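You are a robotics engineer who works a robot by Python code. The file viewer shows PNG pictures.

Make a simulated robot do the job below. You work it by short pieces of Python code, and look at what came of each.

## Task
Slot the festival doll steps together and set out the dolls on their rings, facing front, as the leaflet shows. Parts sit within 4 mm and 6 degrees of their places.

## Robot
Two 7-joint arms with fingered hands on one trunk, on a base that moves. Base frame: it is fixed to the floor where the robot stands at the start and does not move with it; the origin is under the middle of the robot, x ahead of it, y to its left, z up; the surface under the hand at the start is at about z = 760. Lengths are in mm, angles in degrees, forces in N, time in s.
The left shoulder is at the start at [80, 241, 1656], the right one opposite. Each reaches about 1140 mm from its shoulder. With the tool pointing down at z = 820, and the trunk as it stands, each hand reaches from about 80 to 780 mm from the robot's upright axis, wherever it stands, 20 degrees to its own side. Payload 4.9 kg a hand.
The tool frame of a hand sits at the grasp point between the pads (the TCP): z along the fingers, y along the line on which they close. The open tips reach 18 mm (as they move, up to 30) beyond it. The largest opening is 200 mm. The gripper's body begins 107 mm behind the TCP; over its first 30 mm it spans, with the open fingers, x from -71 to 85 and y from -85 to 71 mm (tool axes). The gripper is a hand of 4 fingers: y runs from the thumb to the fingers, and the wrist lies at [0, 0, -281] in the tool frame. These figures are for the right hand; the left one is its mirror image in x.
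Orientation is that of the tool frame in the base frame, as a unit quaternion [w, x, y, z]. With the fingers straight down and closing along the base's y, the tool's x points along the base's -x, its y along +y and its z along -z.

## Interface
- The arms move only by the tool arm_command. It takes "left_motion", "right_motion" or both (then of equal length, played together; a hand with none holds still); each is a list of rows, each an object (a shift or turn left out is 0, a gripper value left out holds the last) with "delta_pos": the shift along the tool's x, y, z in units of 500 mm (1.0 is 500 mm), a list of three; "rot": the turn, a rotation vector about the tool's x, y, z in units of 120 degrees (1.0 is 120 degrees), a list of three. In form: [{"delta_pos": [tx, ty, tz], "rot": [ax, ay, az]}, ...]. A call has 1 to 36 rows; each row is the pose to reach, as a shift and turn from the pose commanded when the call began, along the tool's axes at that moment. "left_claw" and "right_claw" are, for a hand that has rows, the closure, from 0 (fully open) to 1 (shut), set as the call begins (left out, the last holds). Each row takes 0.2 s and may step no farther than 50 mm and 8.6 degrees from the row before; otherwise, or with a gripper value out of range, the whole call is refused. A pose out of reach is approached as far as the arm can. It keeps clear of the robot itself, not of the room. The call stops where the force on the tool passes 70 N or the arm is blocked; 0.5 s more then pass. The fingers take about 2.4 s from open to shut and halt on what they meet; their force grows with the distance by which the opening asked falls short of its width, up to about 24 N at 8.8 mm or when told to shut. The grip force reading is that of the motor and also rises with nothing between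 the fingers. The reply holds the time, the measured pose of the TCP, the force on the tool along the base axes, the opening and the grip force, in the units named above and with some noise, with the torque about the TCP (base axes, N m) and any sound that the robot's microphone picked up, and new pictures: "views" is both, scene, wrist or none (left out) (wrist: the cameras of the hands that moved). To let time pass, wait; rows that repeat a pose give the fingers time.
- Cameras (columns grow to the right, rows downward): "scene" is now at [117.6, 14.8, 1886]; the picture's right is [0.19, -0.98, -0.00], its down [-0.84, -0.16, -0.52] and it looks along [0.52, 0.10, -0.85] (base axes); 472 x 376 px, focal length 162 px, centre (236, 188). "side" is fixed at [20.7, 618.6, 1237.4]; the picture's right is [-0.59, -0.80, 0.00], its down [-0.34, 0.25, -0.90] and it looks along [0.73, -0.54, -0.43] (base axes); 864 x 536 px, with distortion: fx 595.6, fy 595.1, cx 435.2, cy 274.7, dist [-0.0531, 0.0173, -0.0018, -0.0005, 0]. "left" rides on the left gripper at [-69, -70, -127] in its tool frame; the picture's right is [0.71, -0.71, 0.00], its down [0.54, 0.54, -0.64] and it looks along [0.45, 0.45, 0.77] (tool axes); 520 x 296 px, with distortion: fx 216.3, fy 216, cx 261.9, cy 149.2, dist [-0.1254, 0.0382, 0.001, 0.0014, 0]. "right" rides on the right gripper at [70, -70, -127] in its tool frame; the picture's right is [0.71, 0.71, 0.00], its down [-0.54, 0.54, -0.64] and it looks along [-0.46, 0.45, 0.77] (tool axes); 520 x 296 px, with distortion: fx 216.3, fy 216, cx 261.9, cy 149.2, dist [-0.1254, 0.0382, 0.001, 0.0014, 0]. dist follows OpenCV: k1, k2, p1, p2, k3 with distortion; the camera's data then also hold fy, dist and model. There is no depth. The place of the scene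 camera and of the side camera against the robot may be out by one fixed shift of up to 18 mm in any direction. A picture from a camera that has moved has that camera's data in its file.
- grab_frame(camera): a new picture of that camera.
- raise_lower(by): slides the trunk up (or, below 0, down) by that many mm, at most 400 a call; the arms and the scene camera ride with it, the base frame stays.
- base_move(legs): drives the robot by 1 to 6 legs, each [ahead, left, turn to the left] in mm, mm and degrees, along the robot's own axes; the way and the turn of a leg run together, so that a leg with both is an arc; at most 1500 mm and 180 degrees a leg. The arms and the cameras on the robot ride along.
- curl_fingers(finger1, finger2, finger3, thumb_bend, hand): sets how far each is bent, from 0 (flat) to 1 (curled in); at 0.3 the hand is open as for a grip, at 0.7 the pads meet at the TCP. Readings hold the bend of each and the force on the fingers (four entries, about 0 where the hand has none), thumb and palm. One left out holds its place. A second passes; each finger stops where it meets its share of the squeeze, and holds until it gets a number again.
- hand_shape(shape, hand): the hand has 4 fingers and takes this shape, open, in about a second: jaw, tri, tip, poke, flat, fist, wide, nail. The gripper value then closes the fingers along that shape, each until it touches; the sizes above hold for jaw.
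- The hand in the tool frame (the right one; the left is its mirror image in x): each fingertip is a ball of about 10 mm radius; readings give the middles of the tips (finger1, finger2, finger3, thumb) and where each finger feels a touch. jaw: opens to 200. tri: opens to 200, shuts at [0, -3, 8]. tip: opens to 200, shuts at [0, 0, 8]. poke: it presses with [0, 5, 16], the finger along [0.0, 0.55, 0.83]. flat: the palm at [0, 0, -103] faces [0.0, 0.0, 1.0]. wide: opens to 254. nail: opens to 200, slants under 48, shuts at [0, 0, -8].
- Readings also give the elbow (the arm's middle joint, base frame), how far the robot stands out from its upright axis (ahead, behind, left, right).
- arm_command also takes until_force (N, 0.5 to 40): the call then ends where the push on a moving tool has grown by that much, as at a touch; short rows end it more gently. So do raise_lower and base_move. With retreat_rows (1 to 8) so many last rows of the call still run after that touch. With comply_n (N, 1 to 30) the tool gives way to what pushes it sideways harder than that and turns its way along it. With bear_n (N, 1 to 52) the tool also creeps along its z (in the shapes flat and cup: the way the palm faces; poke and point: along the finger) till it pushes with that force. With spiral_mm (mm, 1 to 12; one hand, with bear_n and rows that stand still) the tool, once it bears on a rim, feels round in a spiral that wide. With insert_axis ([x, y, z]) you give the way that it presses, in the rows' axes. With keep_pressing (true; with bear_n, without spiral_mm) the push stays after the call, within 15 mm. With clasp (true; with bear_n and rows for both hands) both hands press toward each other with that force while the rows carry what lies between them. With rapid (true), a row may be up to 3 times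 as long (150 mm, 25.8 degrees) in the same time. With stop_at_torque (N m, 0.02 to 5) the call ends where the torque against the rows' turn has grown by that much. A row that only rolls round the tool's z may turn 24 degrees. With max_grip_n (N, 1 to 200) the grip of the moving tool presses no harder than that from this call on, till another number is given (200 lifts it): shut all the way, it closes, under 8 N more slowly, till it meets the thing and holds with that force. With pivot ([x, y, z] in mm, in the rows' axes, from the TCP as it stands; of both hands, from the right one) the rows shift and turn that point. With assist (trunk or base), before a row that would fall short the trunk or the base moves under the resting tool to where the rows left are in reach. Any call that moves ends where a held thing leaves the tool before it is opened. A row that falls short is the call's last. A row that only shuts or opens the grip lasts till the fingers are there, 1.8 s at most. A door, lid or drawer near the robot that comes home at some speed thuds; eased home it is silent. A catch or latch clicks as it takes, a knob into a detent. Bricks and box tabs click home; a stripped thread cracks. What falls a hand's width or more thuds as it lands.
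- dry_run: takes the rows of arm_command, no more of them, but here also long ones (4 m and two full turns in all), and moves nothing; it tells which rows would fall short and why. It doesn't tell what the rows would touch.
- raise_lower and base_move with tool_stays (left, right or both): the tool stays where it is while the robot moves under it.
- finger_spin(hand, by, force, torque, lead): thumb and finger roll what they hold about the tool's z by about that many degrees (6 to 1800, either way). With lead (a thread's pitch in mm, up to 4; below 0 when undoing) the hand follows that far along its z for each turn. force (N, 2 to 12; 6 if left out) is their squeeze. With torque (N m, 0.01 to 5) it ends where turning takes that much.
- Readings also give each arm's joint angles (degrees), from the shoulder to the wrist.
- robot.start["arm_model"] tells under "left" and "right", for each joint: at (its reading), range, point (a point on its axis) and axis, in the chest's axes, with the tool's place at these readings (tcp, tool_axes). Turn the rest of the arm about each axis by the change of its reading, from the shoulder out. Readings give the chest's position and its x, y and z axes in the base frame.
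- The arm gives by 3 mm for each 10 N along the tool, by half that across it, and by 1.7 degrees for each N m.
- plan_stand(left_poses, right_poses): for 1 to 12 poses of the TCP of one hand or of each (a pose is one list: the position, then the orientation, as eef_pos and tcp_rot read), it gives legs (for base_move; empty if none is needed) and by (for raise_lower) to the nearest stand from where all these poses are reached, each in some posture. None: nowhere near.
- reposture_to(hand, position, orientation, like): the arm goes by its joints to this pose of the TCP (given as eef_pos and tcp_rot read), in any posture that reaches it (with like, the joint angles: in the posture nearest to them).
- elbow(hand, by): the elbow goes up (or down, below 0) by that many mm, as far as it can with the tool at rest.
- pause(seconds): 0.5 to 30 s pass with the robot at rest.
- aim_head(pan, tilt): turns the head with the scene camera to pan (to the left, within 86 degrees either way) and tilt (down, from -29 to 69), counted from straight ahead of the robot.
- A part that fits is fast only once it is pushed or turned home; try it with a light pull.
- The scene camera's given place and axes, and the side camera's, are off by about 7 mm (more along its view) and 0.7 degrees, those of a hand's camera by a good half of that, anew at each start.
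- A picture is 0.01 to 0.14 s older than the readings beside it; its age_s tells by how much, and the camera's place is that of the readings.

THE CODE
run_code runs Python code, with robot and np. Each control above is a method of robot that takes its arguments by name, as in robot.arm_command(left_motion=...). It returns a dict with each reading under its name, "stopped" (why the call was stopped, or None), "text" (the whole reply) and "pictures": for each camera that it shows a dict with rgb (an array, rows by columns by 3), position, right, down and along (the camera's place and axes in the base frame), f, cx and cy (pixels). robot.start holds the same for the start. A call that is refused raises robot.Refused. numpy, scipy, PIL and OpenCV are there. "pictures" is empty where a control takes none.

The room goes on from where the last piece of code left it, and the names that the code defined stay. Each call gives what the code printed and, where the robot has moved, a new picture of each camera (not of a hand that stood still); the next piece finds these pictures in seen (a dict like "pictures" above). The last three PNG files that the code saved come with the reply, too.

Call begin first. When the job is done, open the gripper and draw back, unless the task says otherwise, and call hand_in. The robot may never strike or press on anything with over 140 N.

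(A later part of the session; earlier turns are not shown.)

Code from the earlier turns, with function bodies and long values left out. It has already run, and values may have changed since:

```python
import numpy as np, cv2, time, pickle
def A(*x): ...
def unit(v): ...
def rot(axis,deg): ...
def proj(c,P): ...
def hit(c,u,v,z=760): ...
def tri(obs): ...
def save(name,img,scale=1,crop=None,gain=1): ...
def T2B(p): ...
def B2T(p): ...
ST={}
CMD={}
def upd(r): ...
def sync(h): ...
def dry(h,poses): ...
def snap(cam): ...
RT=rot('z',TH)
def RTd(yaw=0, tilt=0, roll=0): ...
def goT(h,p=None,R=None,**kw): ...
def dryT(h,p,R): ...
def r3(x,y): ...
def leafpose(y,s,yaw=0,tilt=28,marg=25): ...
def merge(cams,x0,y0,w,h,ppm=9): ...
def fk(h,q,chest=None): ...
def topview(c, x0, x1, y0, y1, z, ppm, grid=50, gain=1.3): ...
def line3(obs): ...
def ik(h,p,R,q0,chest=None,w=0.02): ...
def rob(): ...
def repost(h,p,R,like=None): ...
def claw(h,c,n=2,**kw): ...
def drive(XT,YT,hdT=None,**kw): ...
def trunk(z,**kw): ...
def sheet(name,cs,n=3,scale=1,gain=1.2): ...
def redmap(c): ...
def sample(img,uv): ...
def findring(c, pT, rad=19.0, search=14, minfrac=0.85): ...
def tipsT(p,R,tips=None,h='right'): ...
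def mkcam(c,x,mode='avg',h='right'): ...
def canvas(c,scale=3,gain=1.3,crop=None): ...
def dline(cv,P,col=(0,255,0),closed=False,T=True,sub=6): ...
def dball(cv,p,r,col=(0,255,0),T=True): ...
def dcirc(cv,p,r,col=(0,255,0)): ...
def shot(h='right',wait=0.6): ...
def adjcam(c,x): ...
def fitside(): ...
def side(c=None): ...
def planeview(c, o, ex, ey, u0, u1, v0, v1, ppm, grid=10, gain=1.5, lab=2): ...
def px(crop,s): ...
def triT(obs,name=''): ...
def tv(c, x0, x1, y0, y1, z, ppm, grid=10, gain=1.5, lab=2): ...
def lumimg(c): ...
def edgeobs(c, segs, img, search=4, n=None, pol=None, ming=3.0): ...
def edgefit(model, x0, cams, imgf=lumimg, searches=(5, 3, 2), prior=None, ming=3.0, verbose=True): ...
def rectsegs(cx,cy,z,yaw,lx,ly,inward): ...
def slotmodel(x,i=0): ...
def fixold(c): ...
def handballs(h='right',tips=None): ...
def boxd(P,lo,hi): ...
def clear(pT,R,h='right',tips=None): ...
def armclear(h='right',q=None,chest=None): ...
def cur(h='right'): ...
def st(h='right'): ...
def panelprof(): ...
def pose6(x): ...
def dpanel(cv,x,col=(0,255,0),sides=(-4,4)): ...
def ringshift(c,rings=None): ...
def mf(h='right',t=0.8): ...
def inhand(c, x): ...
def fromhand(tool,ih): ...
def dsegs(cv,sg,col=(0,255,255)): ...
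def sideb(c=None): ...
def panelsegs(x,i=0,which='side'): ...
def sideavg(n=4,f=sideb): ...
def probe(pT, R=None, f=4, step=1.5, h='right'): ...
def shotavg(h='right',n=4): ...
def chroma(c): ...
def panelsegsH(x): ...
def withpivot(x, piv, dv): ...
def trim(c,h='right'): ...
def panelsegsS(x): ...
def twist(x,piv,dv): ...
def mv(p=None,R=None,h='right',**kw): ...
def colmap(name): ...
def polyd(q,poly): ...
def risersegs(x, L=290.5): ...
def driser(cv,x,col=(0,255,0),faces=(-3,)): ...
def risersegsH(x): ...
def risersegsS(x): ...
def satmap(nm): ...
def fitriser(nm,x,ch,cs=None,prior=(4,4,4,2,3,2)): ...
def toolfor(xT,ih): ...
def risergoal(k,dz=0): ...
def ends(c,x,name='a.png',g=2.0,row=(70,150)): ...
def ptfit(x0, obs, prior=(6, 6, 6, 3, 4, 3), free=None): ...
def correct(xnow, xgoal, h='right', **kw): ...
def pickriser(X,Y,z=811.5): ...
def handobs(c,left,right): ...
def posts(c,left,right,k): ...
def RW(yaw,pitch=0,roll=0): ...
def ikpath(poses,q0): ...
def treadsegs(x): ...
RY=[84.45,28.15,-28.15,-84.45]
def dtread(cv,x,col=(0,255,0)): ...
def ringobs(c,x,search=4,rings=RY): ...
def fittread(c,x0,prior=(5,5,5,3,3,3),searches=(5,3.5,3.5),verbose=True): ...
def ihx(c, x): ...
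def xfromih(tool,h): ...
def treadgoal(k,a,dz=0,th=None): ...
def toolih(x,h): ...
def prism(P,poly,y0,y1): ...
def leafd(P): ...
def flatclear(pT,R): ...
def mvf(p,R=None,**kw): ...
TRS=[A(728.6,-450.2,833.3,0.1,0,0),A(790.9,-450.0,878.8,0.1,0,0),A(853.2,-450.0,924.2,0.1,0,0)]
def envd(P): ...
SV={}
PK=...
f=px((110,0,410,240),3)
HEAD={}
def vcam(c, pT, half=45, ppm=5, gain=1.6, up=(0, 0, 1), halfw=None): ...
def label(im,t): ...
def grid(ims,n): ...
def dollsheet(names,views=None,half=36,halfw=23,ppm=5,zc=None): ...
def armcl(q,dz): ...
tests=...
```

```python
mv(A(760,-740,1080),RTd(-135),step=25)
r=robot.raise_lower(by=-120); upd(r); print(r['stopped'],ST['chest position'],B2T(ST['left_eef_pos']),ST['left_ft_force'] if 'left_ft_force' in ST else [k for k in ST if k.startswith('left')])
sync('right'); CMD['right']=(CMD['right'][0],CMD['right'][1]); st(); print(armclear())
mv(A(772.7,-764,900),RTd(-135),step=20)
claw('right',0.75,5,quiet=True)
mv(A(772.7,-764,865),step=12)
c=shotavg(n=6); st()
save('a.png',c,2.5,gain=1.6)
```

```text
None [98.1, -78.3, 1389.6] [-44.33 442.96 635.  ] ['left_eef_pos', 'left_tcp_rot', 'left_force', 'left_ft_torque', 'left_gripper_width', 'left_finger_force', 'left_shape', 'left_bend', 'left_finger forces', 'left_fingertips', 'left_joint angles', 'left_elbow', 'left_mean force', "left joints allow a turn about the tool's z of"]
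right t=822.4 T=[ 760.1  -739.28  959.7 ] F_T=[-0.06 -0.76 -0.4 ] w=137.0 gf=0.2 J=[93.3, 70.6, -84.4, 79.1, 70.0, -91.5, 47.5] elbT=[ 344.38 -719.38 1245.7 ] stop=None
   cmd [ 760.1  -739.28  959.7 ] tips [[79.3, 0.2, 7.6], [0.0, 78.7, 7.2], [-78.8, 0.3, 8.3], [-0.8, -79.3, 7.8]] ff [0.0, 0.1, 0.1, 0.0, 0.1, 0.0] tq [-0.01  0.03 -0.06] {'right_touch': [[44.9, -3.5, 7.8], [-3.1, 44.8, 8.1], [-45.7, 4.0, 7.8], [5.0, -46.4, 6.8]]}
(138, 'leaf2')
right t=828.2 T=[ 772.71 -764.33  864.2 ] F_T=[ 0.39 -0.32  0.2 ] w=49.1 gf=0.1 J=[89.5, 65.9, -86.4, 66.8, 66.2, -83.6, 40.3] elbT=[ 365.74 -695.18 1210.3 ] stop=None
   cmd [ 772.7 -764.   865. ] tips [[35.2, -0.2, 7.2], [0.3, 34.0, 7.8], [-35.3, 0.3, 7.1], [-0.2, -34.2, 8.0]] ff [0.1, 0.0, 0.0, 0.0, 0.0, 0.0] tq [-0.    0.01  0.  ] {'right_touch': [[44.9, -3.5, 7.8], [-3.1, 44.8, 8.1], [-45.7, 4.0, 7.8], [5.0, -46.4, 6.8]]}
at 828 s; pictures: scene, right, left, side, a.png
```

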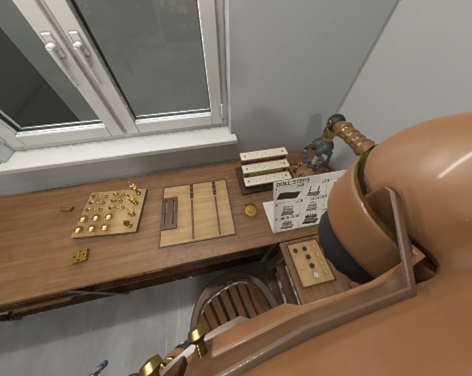

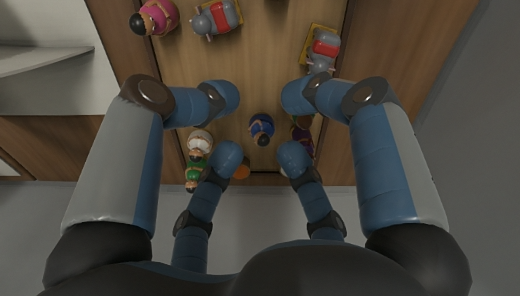

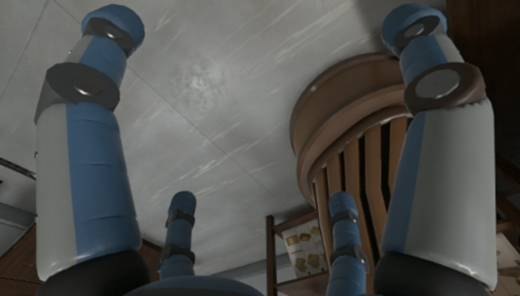

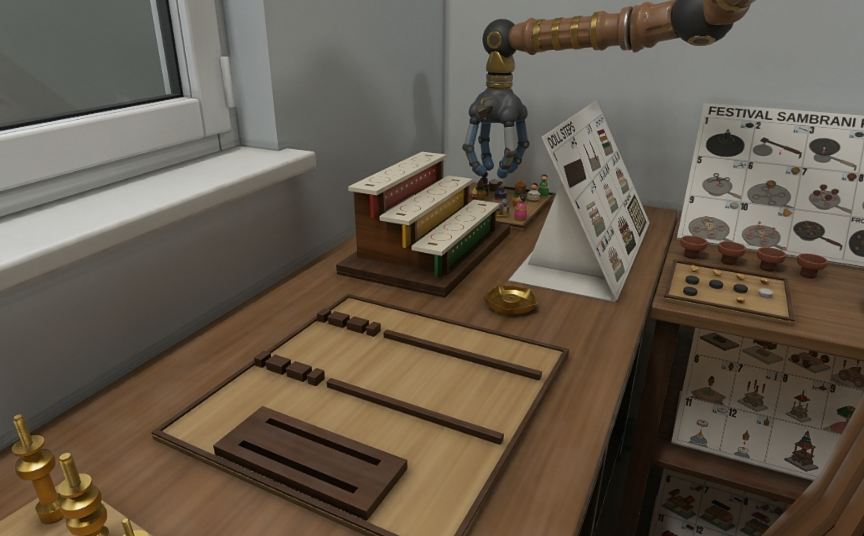

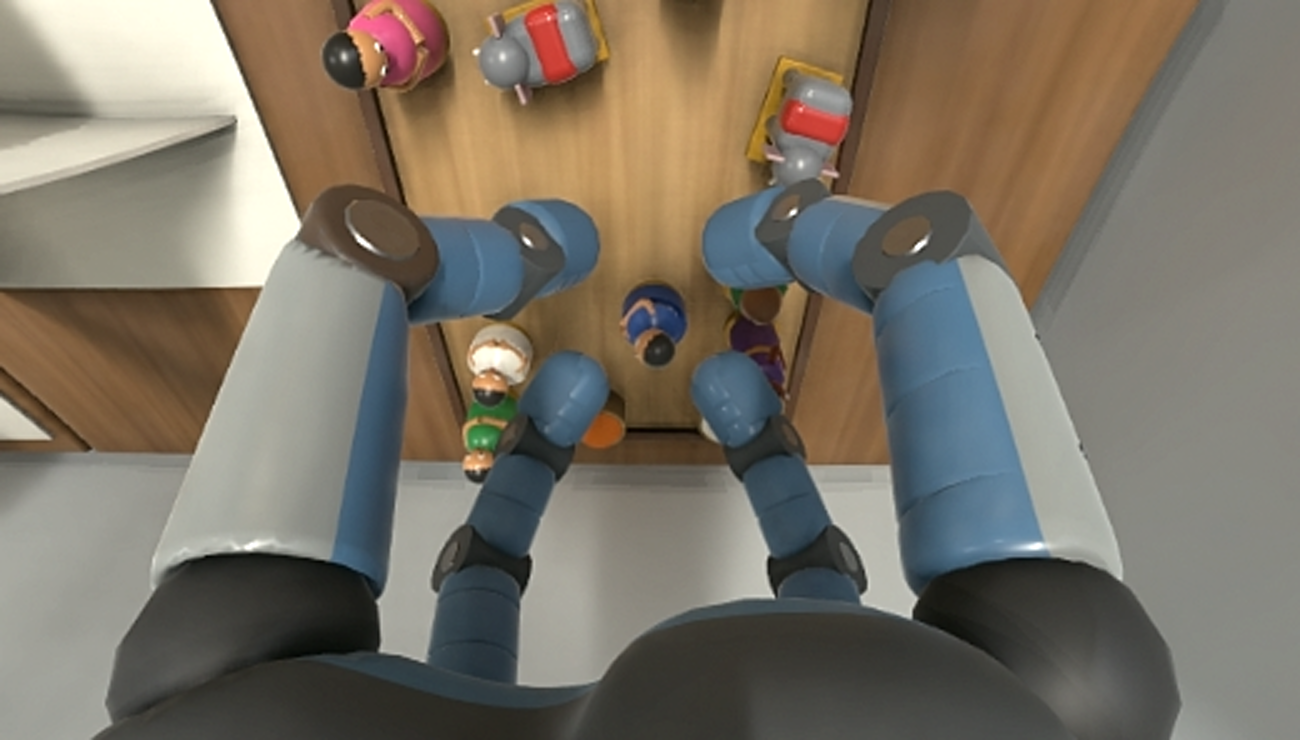

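```python
mv(A(770,-750,930),RTd(-135),step=15); claw('right',0.3,6,quiet=True)
c=shotavg(n=6); SV['t1']=c
save('a.png',np.vstack([SV['s1']['rgb'][:200,110:410],c['rgb'][:200,110:410]]),3,gain=1.6)
s=sideavg(); save('b.png',s,9,crop=(460,150,570,240),gain=1.6)
```

```text
at 833 s; pictures: scene, right, side, a.png, b.png
```

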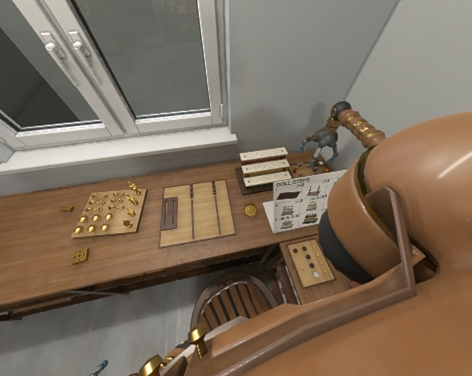

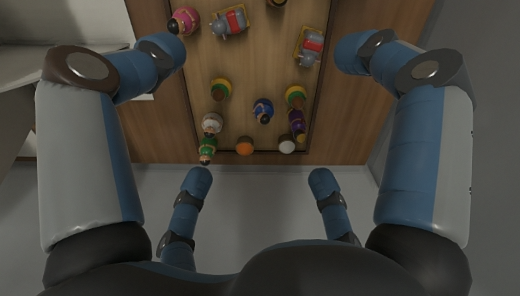

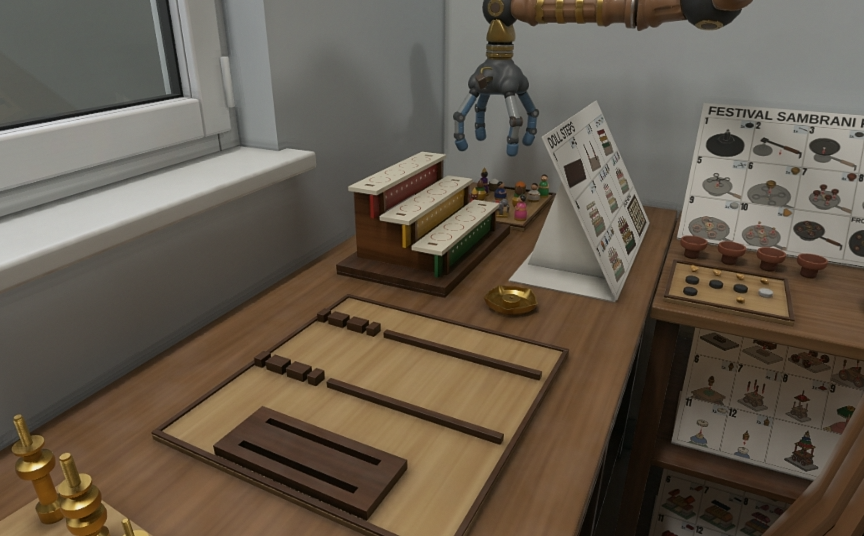

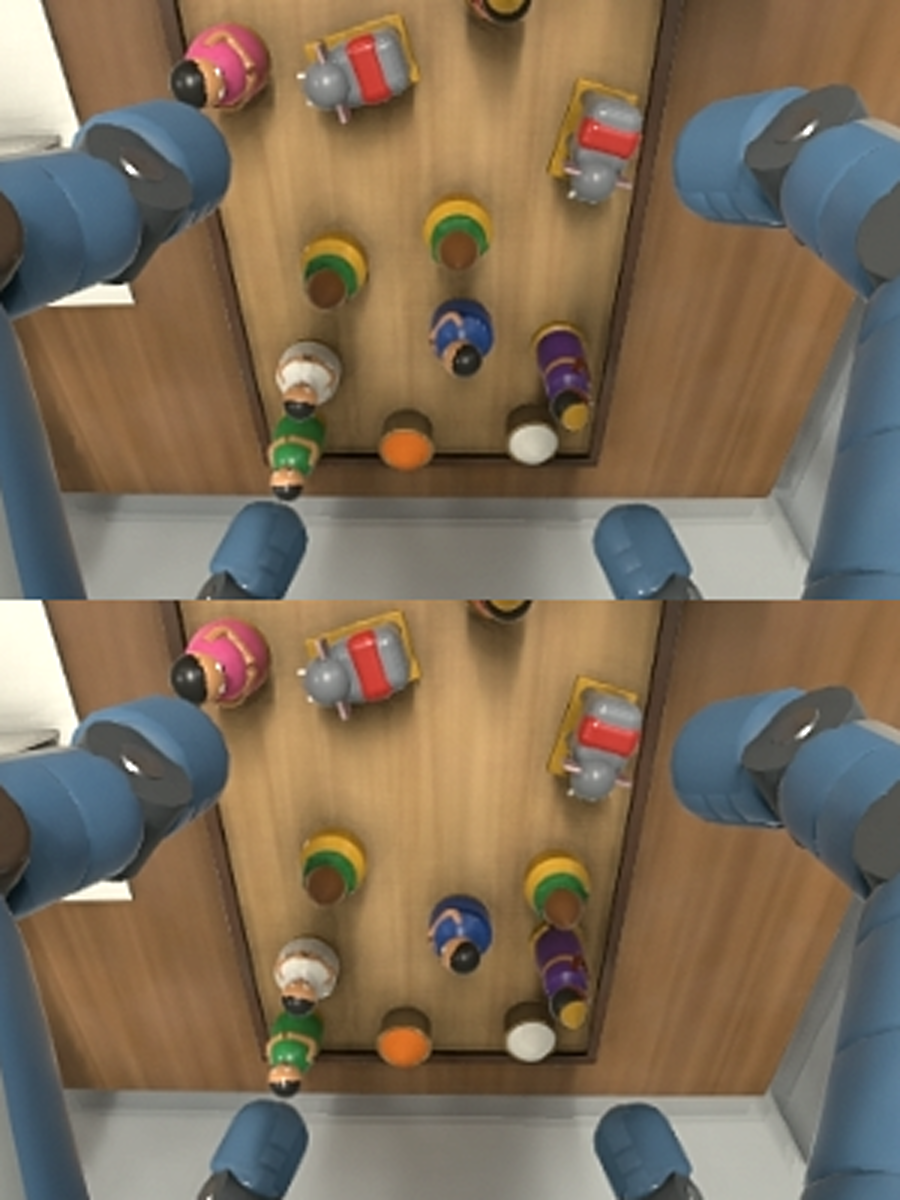

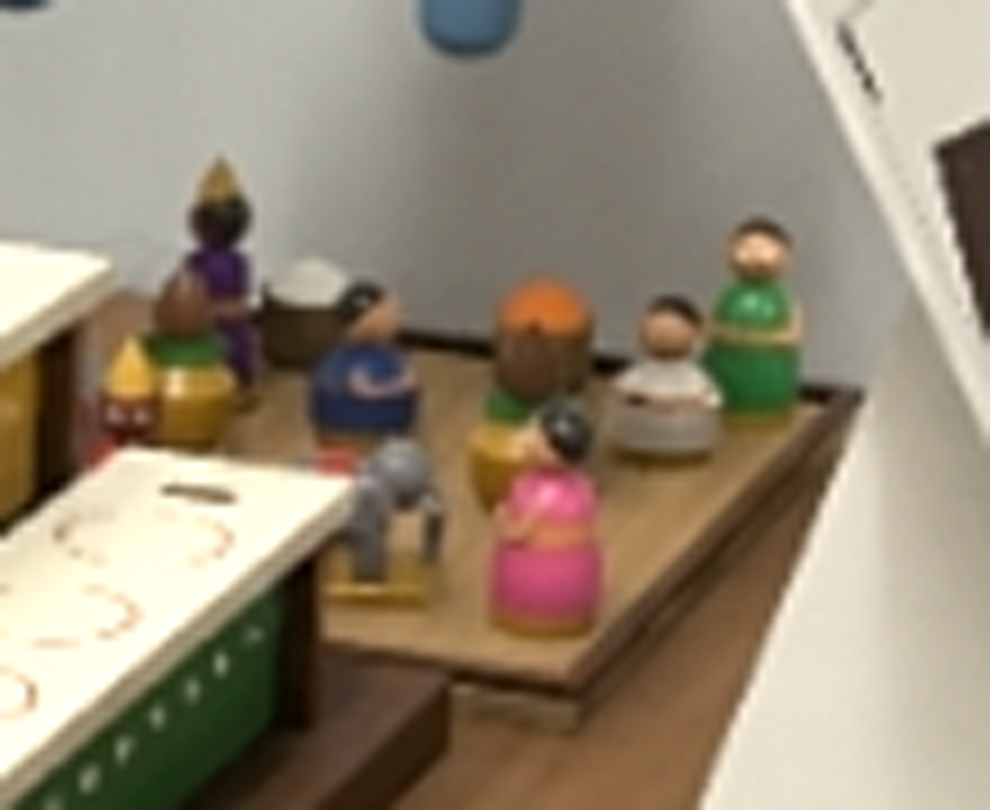

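```python
FLOOR=768.3
# outline models: ('s',z,r[,dx]) ball outline, ('n',z,r,half) near arc of a level circle, ('c',z,r) whole circle
MOD=dict(K=[('s',36.5,8.7),('n',15,15.0,105),('n',28.5,11.6,100)],
 crown=[('n',0.5,13.3,100),('s',51.0,8.3),('n',27.5,10.6,70),('n',57,6.3,100)],
 lady=[('n',0.5,13.6,85),('s',47,8.6)],
 seat=[('n',0.5,15.8,90),('s',35.5,8.4)],
 bask=[('n',0.5,13.6,80),('c',16.5,15.2)])
KIND=dict(K1='K',K2='K',purple='crown',red='crown',pink='lady',green='lady',white='seat',blue='seat',wb='bask',ob='bask')
def contour(C,p,prims,Rd=np.eye(3)):
    out=[]
    for pr in prims:
        o=A(p)+Rd@A(0,0,pr[1]); r=pr[2]
        if pr[0]=='s':
            d=unit(o-C); a=unit(np.cross(d,[0,0,1.])); b=np.cross(d,a); th=np.linspace(0,2*np.pi,40,endpoint=False)
            e=np.outer(np.cos(th),a)+np.outer(np.sin(th),b)
        else:
            v=Rd.T@(C-o); az=np.arctan2(v[1],v[0]); hf=np.radians(pr[3]) if pr[0]=='n' else np.pi*0.975
            th=az+np.linspace(-hf,hf,int(hf*13)); e=np.c_[np.cos(th),np.sin(th),0*th]@Rd.T
        out.append((o+r*e,e))
    return out
def cscore(c,P,E,D):
    img=c.setdefault('_f',np.sqrt(c['rgb'].astype(np.float32)+4))
    uv0=proj(c,P@RT.T); n=proj(c,(P+0.2*E)@RT.T)-uv0; n/=np.linalg.norm(n,axis=1)[:,None]
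    uv=np.nan_to_num(proj(c,(P[None]+D[:,None])@RT.T),nan=-9)
    a=(uv+0.7*n).astype(np.float32); b=(uv-0.7*n).astype(np.float32)
    g=cv2.remap(img,a[...,0],a[...,1],cv2.INTER_LINEAR,borderMode=cv2.BORDER_REPLICATE)-cv2.remap(img,b[...,0],b[...,1],cv2.INTER_LINEAR,borderMode=cv2.BORDER_REPLICATE)
    return np.sqrt(np.linalg.norm(g,axis=-1)+0.15).mean(1)
def locate(c,p,prims,rng=4,stp=0.25):
    cs=contour(B2T(c['position']),p,prims); P=np.vstack([a for a,b in cs]); E=np.vstack([b for a,b in cs])
    g=np.arange(-rng,rng+.01,stp); D=np.stack(np.meshgrid(g,g,[0.]),-1).reshape(-1,3)
    s=cscore(c,P,E,D); j=np.argmax(s); return A(p)+D[j],s[j]
def dmodel(v,p,prims,col=(0,255,255),Rd=np.eye(3)):
    for P,E in contour(v['C'],p,prims,Rd):
        for q in v['pj'](P): cv2.circle(v['im'],(int(round(q[0]*16)),int(round(q[1]*16))),10,col,-1,cv2.LINE_AA,4)
def tune(nm,views):
    prims=[list(p) for p in MOD[KIND[nm]]]; p=A(*HEAD[nm][:2],FLOOR)
    for it in range(2):
        pos=[locate(SV[s],p,prims,3)[0] for s in views]
        for pr in prims:
            best=None
            for dz in np.arange(-3,3.1,0.5):
                for dr in np.arange(-1.2,1.21,0.2):
                    q=list(pr); q[1]+=dz; q[2]+=dr
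                    sc=np.mean([cscore(SV[s],*contour(B2T(SV[s]['position']),pp,[q])[0],np.zeros((1,3)))[0] for s,pp in zip(views,pos)])
                    if best is None or sc>best[0]: best=(sc,q)
            pr[:]=best[1]
    pos=A([locate(SV[s],p,prims,3)[0] for s in views]); print(nm,[(q[0],round(q[1],1),round(q[2],1)) for q in prims],pos.mean(0),pos.std(0)); return prims,pos
ims=[]; TUN={}
for nm in ['K1','K2','purple','red','pink','white','blue','ob','wb']:
    vs=[s for s in PK if nm in PK[s] and not (nm=='red' and s=='s2')]
    prims,pos=tune(nm,vs); TUN[nm]=prims,pos
    L=sorted([(vcam(SV[s],pp+A(0,0,24),36,5,halfw=23),pp) for s,pp in zip(vs,pos)],key=lambda t:t[0]['el'])
    for v,pp in (L[0],L[len(L)//2]): dmodel(v,pp,prims); ims.append(label(v['im'],nm))
save('a.png',grid(ims,6))
```

```text
K1 [('s', np.float64(37.0), np.float64(8.3)), ('n', np.float64(14.0), np.float64(15.2)), ('n', np.float64(28.5), np.float64(11.6))] [ 772.62 -763.66  768.3 ] [0.98 0.9  0.  ]
K2 [('s', np.float64(37.5), np.float64(8.3)), ('n', np.float64(19.5), np.float64(14.8)), ('n', np.float64(27.5), np.float64(11.4))] [ 716.44 -781.24  768.3 ] [0.8  1.07 0.  ]
purple [('n', np.float64(2.0), np.float64(11.9)), ('s', np.float64(51.0), np.float64(8.3)), ('n', np.float64(27.5), np.float64(8.8)), ('n', np.float64(57.5), np.float64(6.1))] [ 826.41 -831.68  768.3 ] [0.85 1.23 0.  ]
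red [('n', np.float64(3.5), np.float64(11.9)), ('s', np.float64(50.0), np.float64(8.5)), ('n', np.float64(28.0), np.float64(9.4)), ('n', np.float64(57.0), np.float64(6.3))] [ 786.69 -667.47  768.3 ] [0.76 0.71 0.  ]
pink [('n', np.float64(-1.0), np.float64(14.0)), ('s', np.float64(47.5), np.float64(8.6))] [ 681.94 -695.77  768.3 ] [0.53 0.31 0.  ]
white [('n', np.float64(5.5), np.float64(15.0)), ('s', np.float64(35.0), np.float64(8.4))] [ 696.23 -842.14  768.3 ] [0.51 0.52 0.  ]
blue [('n', np.float64(3.5), np.float64(15.2)), ('s', np.float64(34.0), np.float64(8.6))] [ 774.89 -817.39  768.3 ] [0.73 0.41 0.  ]
ob [('n', np.float64(-0.5), np.float64(14.2)), ('c', np.float64(17.5), np.float64(15.0))] [ 745.31 -888.14  768.3 ] [0.78 0.78 0.  ]
wb [('n', np.float64(-4.0), np.float64(12.4)), ('c', np.float64(17.5), np.float64(13.8))] [ 815.31 -883.43  768.3 ] [0.99 0.95 0.  ]
at 833 s; pictures: a.png
```

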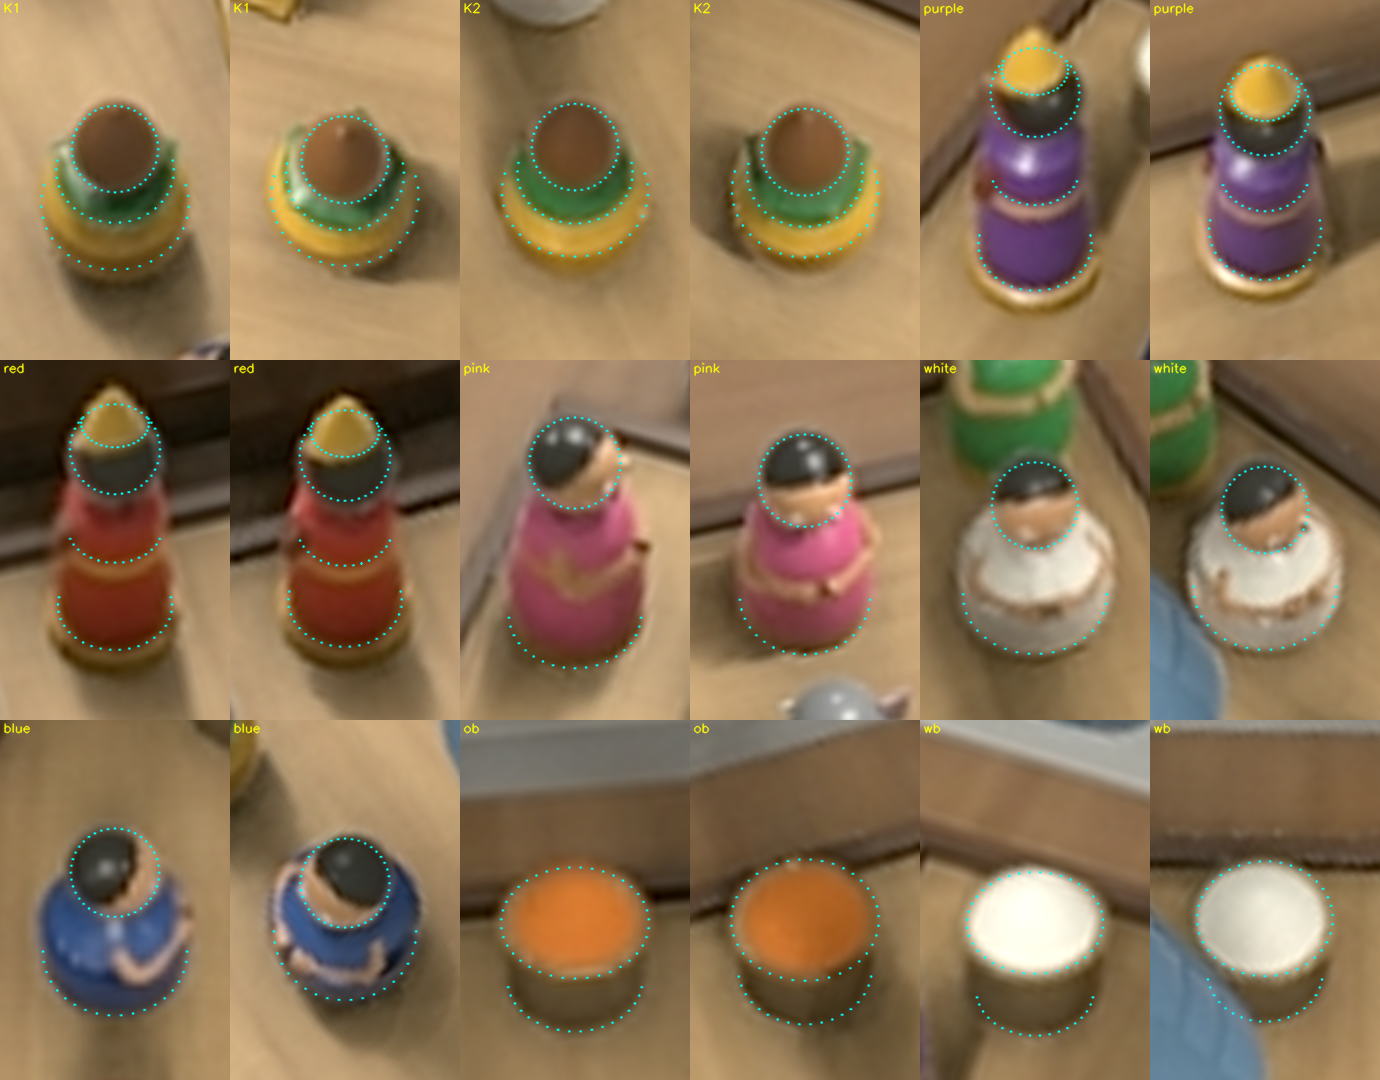

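```python
MOD=dict(K=[('s',37.2,8.3),('n',14,15.1,105),('n',28.2,11.5,100)],
 crown=[('n',2.8,11.9,100),('s',50.6,8.4),('n',27.8,9.2,70),('n',57.2,6.2,100)],
 lady=[('n',-0.5,14.0,85),('s',47.5,8.6)],
 seat=[('n',4.0,15.2,90),('s',34.7,8.5)],
 bask=[('n',-0.5,14.0,80),('c',17.5,14.6)])
CYL=dict(K=[(0,24,15.3),(24,31,12.2),(31,43,8.6),(43,49,4)],crown=[(0,4,13.5),(4,38,13),(38,43,9),(43,58,9),(58,64,6),(64,70,3)],
 lady=[(0,34,15.5),(34,40,10),(40,57,9)],seat=[(0,22,16.5),(22,27,12),(27,44,9)],bask=[(0,19,15.5),(19,24,11),(24,27,5)])
POS={nm:TUN[nm][1].mean(0) for nm in TUN}; POS['green']=A(684.2,-887.6,FLOOR)
f=px((110,0,410,240),3)
p=B2T(hit(SV['t1'],*f(562,305),z=FLOOR+37.2)); POS['K1'],sc=locate(SV['t1'],A(p[0],p[1],FLOOR),MOD['K']); print(POS['K1'],sc)
POS['E1']=A(737,-696.5,FLOOR); POS['E2']=A(828,-721,FLOOR); YAW=dict(E1=195,E2=260,purple=-10,red=110,pink=3,green=97,white=83,blue=175)
def pieced(P,nm):
    L=P-POS[nm]
    if nm[0]=='E':
        L=L@rot('z',YAW[nm]); return np.minimum.reduce([boxd(L,[-20,-14,0],[20,14,4]),boxd(L,[-18,-12,0],[12,12,35]),boxd(L,[6,-15,8],[27,15,42])])
    r=np.hypot(L[:,0],L[:,1])
    return np.minimum.reduce([np.hypot(np.maximum(r-rr,0),np.maximum(np.maximum(z0-L[:,2],L[:,2]-z1),0)) for z0,z1,rr in CYL[KIND[nm]]])
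SKIP=set()
_envd1=envd if '_envd1' not in globals() else _envd1
def envd(P):
    d=_envd1(P)
    for nm in POS:
        if nm not in SKIP: d[nm]=pieced(P,nm)
    return d
def jtips(cl): r=10+100*(1-cl); return [[r,0,7.7],[0,r,7.7],[-r,0,7.7],[0,-r,7.7]]
def clears(pT,R,tips,n=4):
    Bp,Br=handballs('right',tips); P=A(pT)+Bp@(RT.T@R).T
    d={k:float((v-Br).min()) for k,v in envd(P).items()}; return [(k,round(d[k],1)) for k in sorted(d,key=d.get)[:n]]
def look(nm,c=None,rng=4,name='a.png',extra_=None):
    c=shotavg(n=4) if c is None else c
    p,sc=locate(c,POS[nm],MOD[KIND[nm]],rng)
    tp,tR=B2T(c['tool'][0]),RT.T@c['tool'][1]
    print(nm,'at',p,'moved',p-POS[nm],'score %.2f'%sc,'tool',tp)
    v=vcam(c,p+A(0,0,26),42,6,halfw=36); im0=v['im'].copy(); dmodel(v,p,MOD[KIND[nm]])
    save(name,np.hstack([im0,v['im']])); return p,c
SKIP={'K2'}
for yw in (-45,-60,-75,-90,-105,-120,-135): print(yw,clears(POS['K2']+A(0,0,45.7),RTd(yw),jtips(0.86)))
```

```text
[ 817.83 -789.41  768.3 ] 1.2968386
-45 [('blue', 10.5), ('white', 13.6), ('E1', 30.1), ('table', 30.3)]
-60 [('blue', 18.1), ('white', 23.1), ('E1', 23.2), ('pink', 26.2)]
-75 [('E1', 15.0), ('white', 17.9), ('pink', 26.0), ('blue', 28.0)]
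-90 [('white', 9.1), ('E1', 12.1), ('blue', 20.2), ('table', 30.3)]
-105 [('white', 4.6), ('blue', 11.9), ('E1', 15.6), ('table', 30.3)]
-120 [('white', 6.4), ('blue', 8.1), ('E1', 21.7), ('table', 30.3)]
-135 [('blue', 10.5), ('white', 13.6), ('E1', 30.1), ('table', 30.3)]
at 833 s; pictures: none, as the robot has not moved
```

```python
def trimto(pT,c):
    # command so that the measured tool lands at pT
    return cur()+(A(pT)-B2T(c['tool'][0]))
def approach(nm,yaw,zg,cl,hover=38,R=None):
    global SKIP
    SKIP={nm}; R=RTd(yaw) if R is None else R; ax=-B2T(R[:,2])
    g=POS[nm]+A(0,0,zg)+ax*7.7
    mv(g+A(0,0,90),R,step=25); claw('right',cl,6,quiet=True)
    mv(g+A(0,0,hover),step=15,marg=4)
    p,c=look(nm); return p,c
p,c=approach('K2',-152,38,0.86)
```

```text
K2 at [ 717.19 -780.24  768.3 ] moved [0.75 1.   0.  ] score 1.41 tool [ 717.48 -783.21  851.3 ]
at 838 s; pictures: scene, right, side, a.png
```

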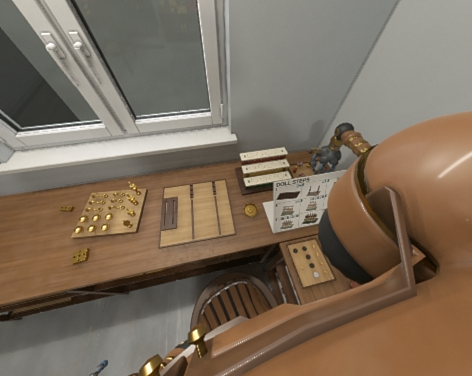

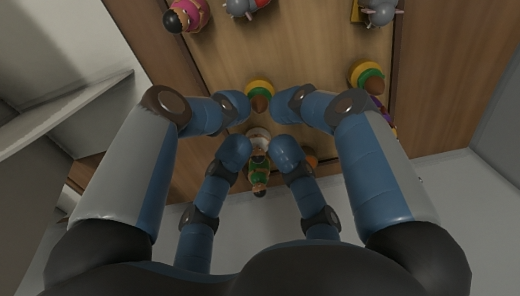

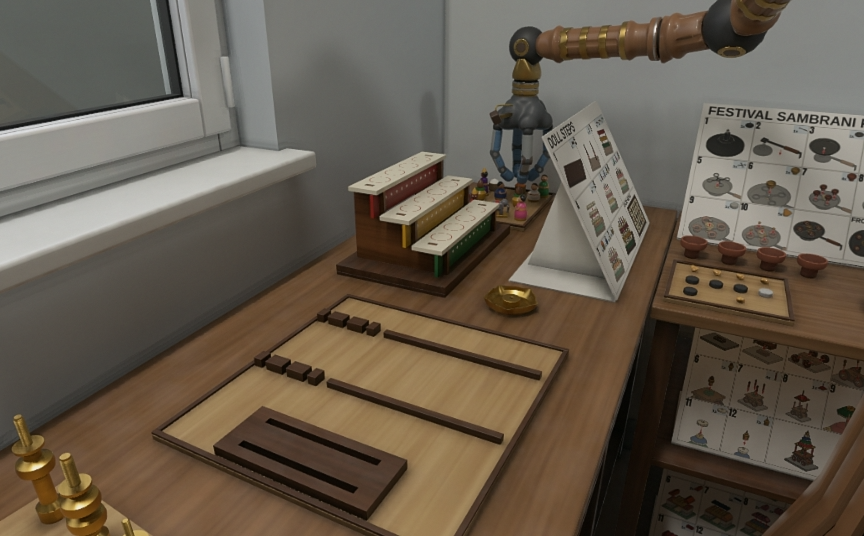

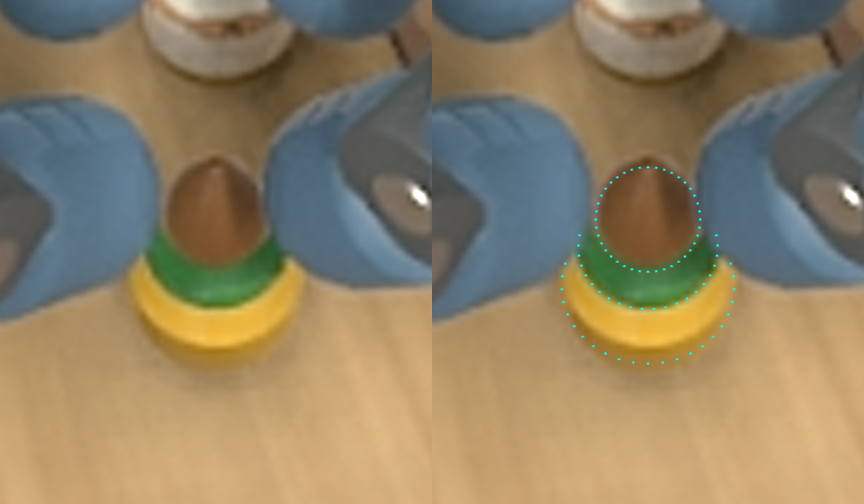

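```python
def descend(nm,p,c,zg,gain=0.85):
    R=CMD['right'][1]; ax=-B2T(R[:,2]); g=p+A(0,0,zg)+ax*7.7
    t=trimto(g,c); d=t-cur(); t=cur()+A(d[0]*gain,d[1]*gain,0); t[2]=g[2]+0.6
    POS[nm]=A(p[0],p[1],POS[nm][2])
    mv(A(t[0],t[1],cur()[2]),marg=2)
    r=probe(t,f=3,step=2.0)
    c=shotavg(n=4); p2,c=look(nm,c,3)
    tp=B2T(c['tool'][0])+B2T(c['tool'][1][:,2])*7.7
    print('piece - tips centre',p2+A(0,0,zg)-tp,'tips',ST['right_fingertips'],ST['right_finger forces']); return p2,c
p,c=descend('K2',p,c,38)
```

```text
probe free [ 716.23 -779.83  813.8 ] F [-0.27 -0.08 -1.1 ] tq [-0.    0.01  0.  ] []
K2 at [ 716.94 -779.24  768.3 ] moved [-0.25  1.    0.  ] score 1.05 tool [ 716.65 -780.08  814.73]
piece - tips centre [ 0.29  0.84 -0.73] tips [[23.6, 0.1, 7.6], [0.2, 23.4, 7.9], [-23.3, 0.1, 8.1], [-0.1, -23.1, 8.2]] [0.0, 0.0, 0.0, 0.0, 0.0, 0.0]
at 844 s; pictures: scene, right, side, a.png
```

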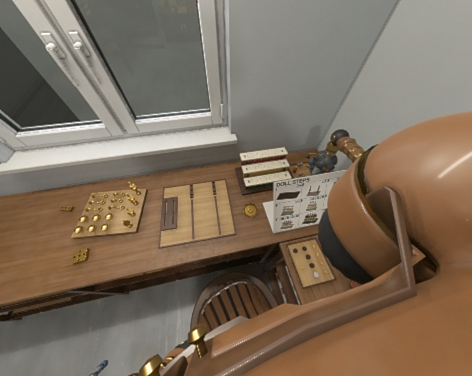

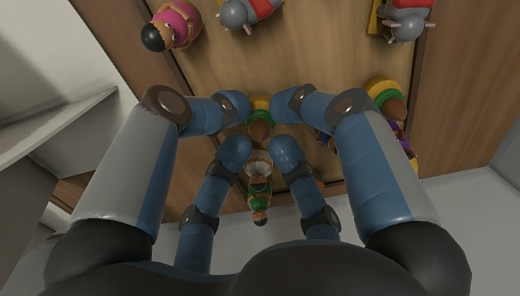

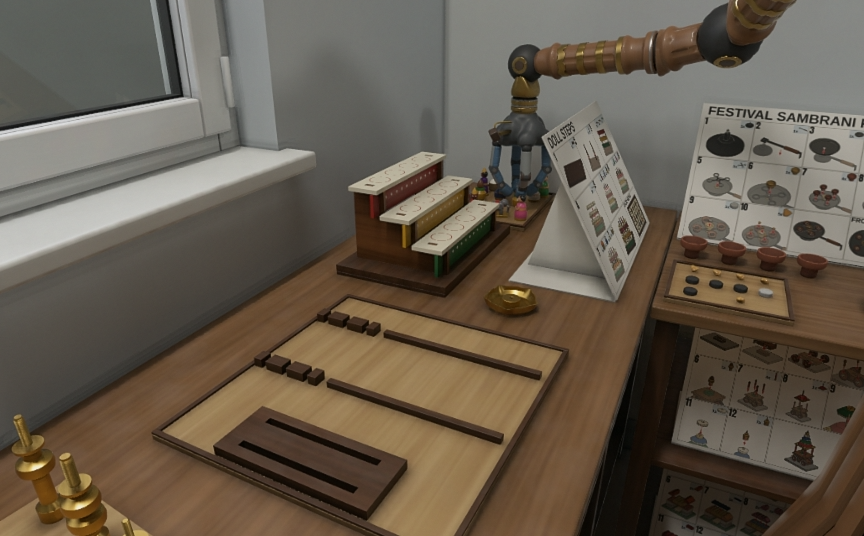

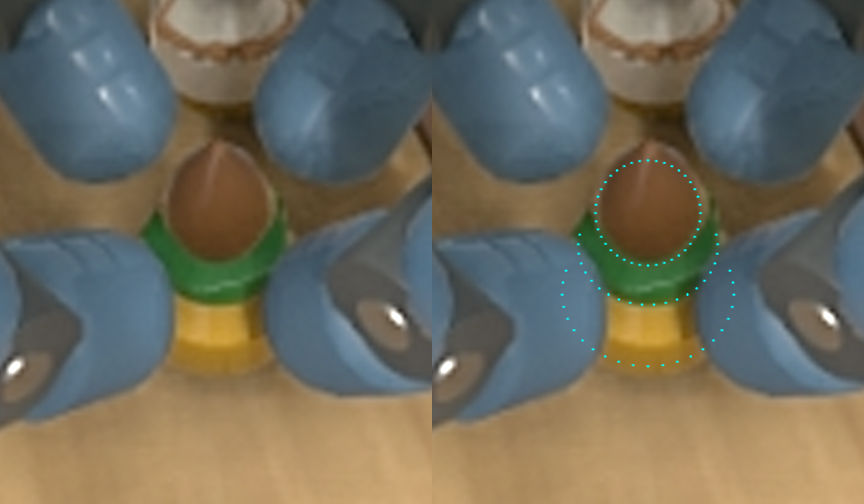

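```python
def tipsavg(n=3):
    T_=[]
    for i in range(n): upd(robot.pause(seconds=0.5)); T_.append(ST['right_fingertips'])
    return np.mean(T_,0)
def toolview(c,zc=14,half=36,halfw=30,ppm=6):
    tp,tR=B2T(c['tool'][0]),RT.T@c['tool'][1]
    return vcam(c,tp+tR@A(0,0,zc),half,ppm,halfw=halfw)['im']
mv(cur()+A(0,0.4,-1.2),marg=2)
c0=shotavg(); claw('right',1.0,8,max_grip_n=4,quiet=True); st()
c1=shotavg()
r=probe(cur()+A(0,0,12),f=3,step=2)
c2=shotavg(); st()
save('a.png',np.hstack([toolview(x) for x in(c0,c1,c2)]))
s=sideavg(); save('b.png',s,9,crop=(460,150,570,240),gain=1.6)
```

```text
arm near (38, 'leaf')
right t=847.1 T=[ 715.61 -777.8   813.  ] F_T=[ 1.15 -0.39  1.2 ] w=15.2 gf=3.9 J=[96.5, 60.8, -88.1, 70.3, 61.6, -81.9, 55.0] elbT=[ 314.92 -693.41 1174.6 ] stop=None
   cmd [ 716.19 -778.32  813.4 ] tips [[16.2, -0.4, 7.8], [0.6, 16.5, 7.6], [-16.9, 0.0, 7.2], [0.5, -15.4, 8.3]] ff [3.2, 3.9, 3.2, 0.0, 2.8, 0.1] tq [-0.02  0.    0.04] {'right_touch': [[8.8, -0.9, 10.8], [0.0, 10.8, 11.7], [-11.3, 0.5, 10.5], [0.0, -7.9, 9.0]]}
probe free [ 715.75 -779.46  823.4 ] F [ 0.08 -0.27  0.2 ] tq [-0.02  0.    0.05] []
right t=849.9 T=[ 715.88 -779.42  823.4 ] F_T=[-0.02  1.03  0.2 ] w=15.2 gf=3.2 J=[96.9, 61.9, -88.5, 71.4, 62.7, -82.5, 55.6] elbT=[ 314.56 -697.07 1178.7 ] stop=None
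   cmd [ 716.19 -778.32  825.4 ] tips [[16.2, -0.4, 7.8], [0.6, 16.5, 7.6], [-16.9, 0.0, 7.2], [0.5, -15.4, 8.3]] ff [3.0, 3.1, 2.9, 0.1, 2.7, 0.1] tq [ 0.03 -0.03  0.02] {'right_touch': [[8.6, -0.1, 11.0], [0.2, 9.5, 9.8], [-10.0, 0.1, 10.4], [0.5, -7.9, 9.3]]}
at 850 s; pictures: scene, right, side, a.png, b.png
```

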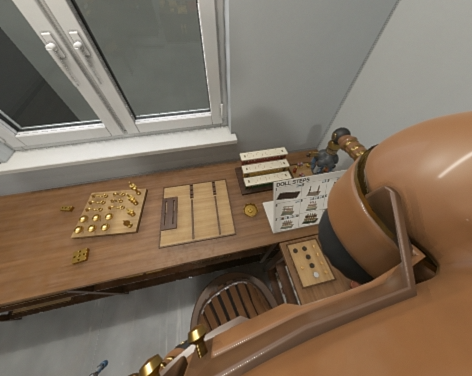

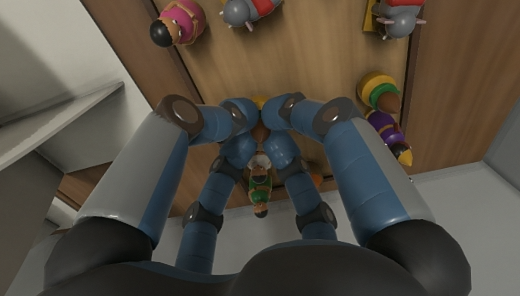

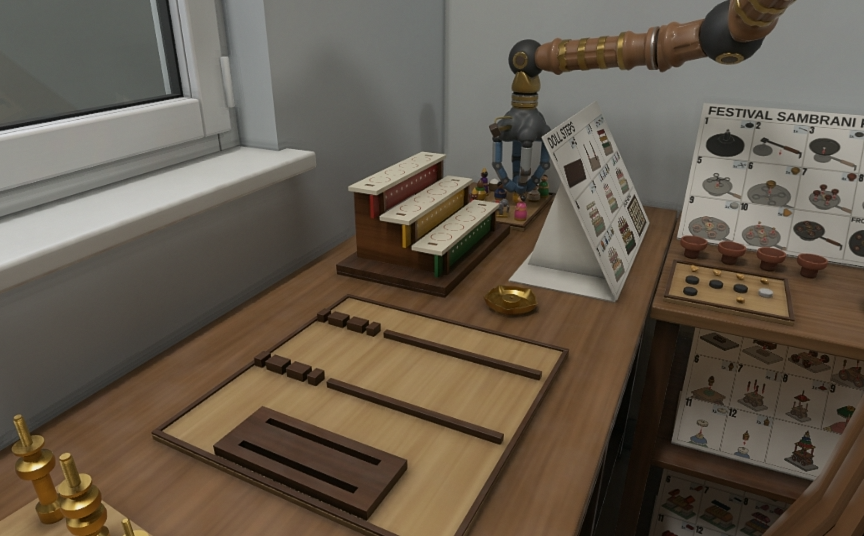

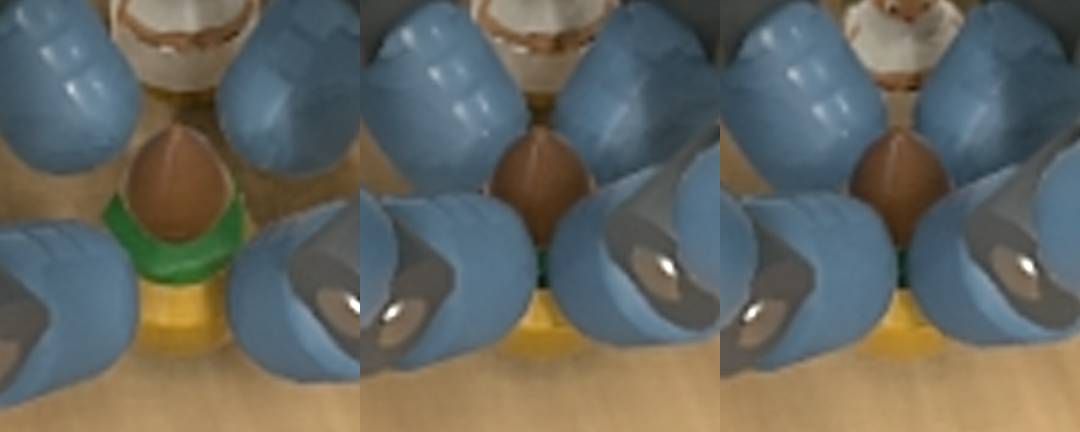

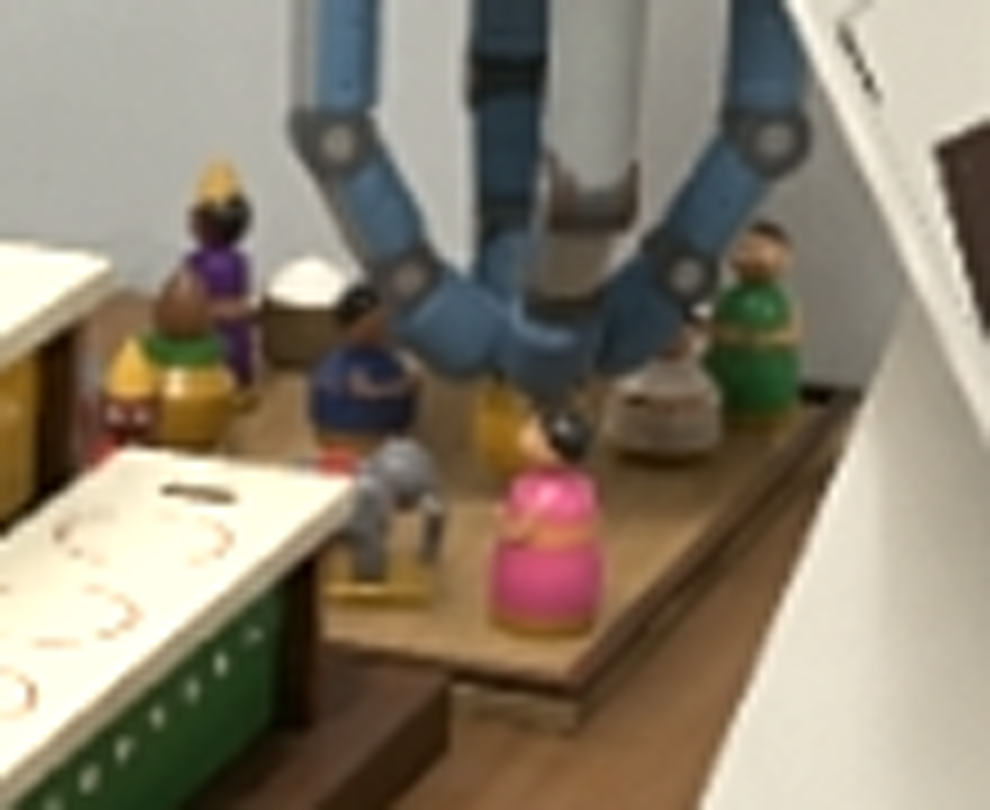

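```python
def ringpos(k,j,x=None):
    p,R=pose6(TRS[k] if x is None else x); return p+R@A(0,RY[j],0)
def treadseen(c,k,verbose=True):
    return fittread(c,TRS[k],prior=(4,4,2,0.7,0.5,0.5),verbose=verbose)
def carry(nm,k,j,R,zg,off=(0,0,0),hov=14,ztr=1020,via=None):
    # zg: height of the TCP above the piece's foot; off: TCP minus piece axis in the table frame
    p=cur(); mv(A(p[0],p[1],p[2]+25),step=8,marg=2); mv(A(p[0],p[1],900),step=20,marg=2)
    mv(A(np.clip(p[0],740,800),max(p[1],-790),ztr),step=25)
    g=ringpos(k,j)+A(off)+A(0,0,zg)
    mv(A(min(max(g[0],760),800),-660,ztr),R,step=25)
    mv(A(g[0],g[1],ztr),step=25)
    mv(g+A(0,0,hov+15),step=12,marg=2); mv(g+A(0,0,hov),step=5,marg=1)
    c=shotavg(); x=treadseen(c,k); print('ring',ringpos(k,j,x),'tool',B2T(c['tool'][0]),'cmd',cur(),'tips',ST['right_fingertips']); return c,x
ZG=813.0-FLOOR
c,x=carry('K2',2,0,RTd(-45),ZG,ztr=1030)
cv=canvas(c,2.5,1.3); dtread(cv,x); save('a.png',cv['im'])
s=sideavg(); save('b.png',s,8,crop=(320,90,460,210),gain=1.6)
```

```text
tread [ 853.01 -451.88  923.62    0.21   -0.09   -0.06] [26, 28, 41, 60] res 0.05 0.0
ring [ 852.7  -367.43  923.52] tool [ 851.29 -366.71  981.77] cmd [ 853.05 -365.55  982.9 ] tips [[15.4, -0.9, 7.9], [-1.0, 17.1, 6.4], [-16.5, -1.8, 7.0], [0.5, -15.4, 8.3]]
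at 863 s; pictures: scene, right, side, a.png, b.png
```

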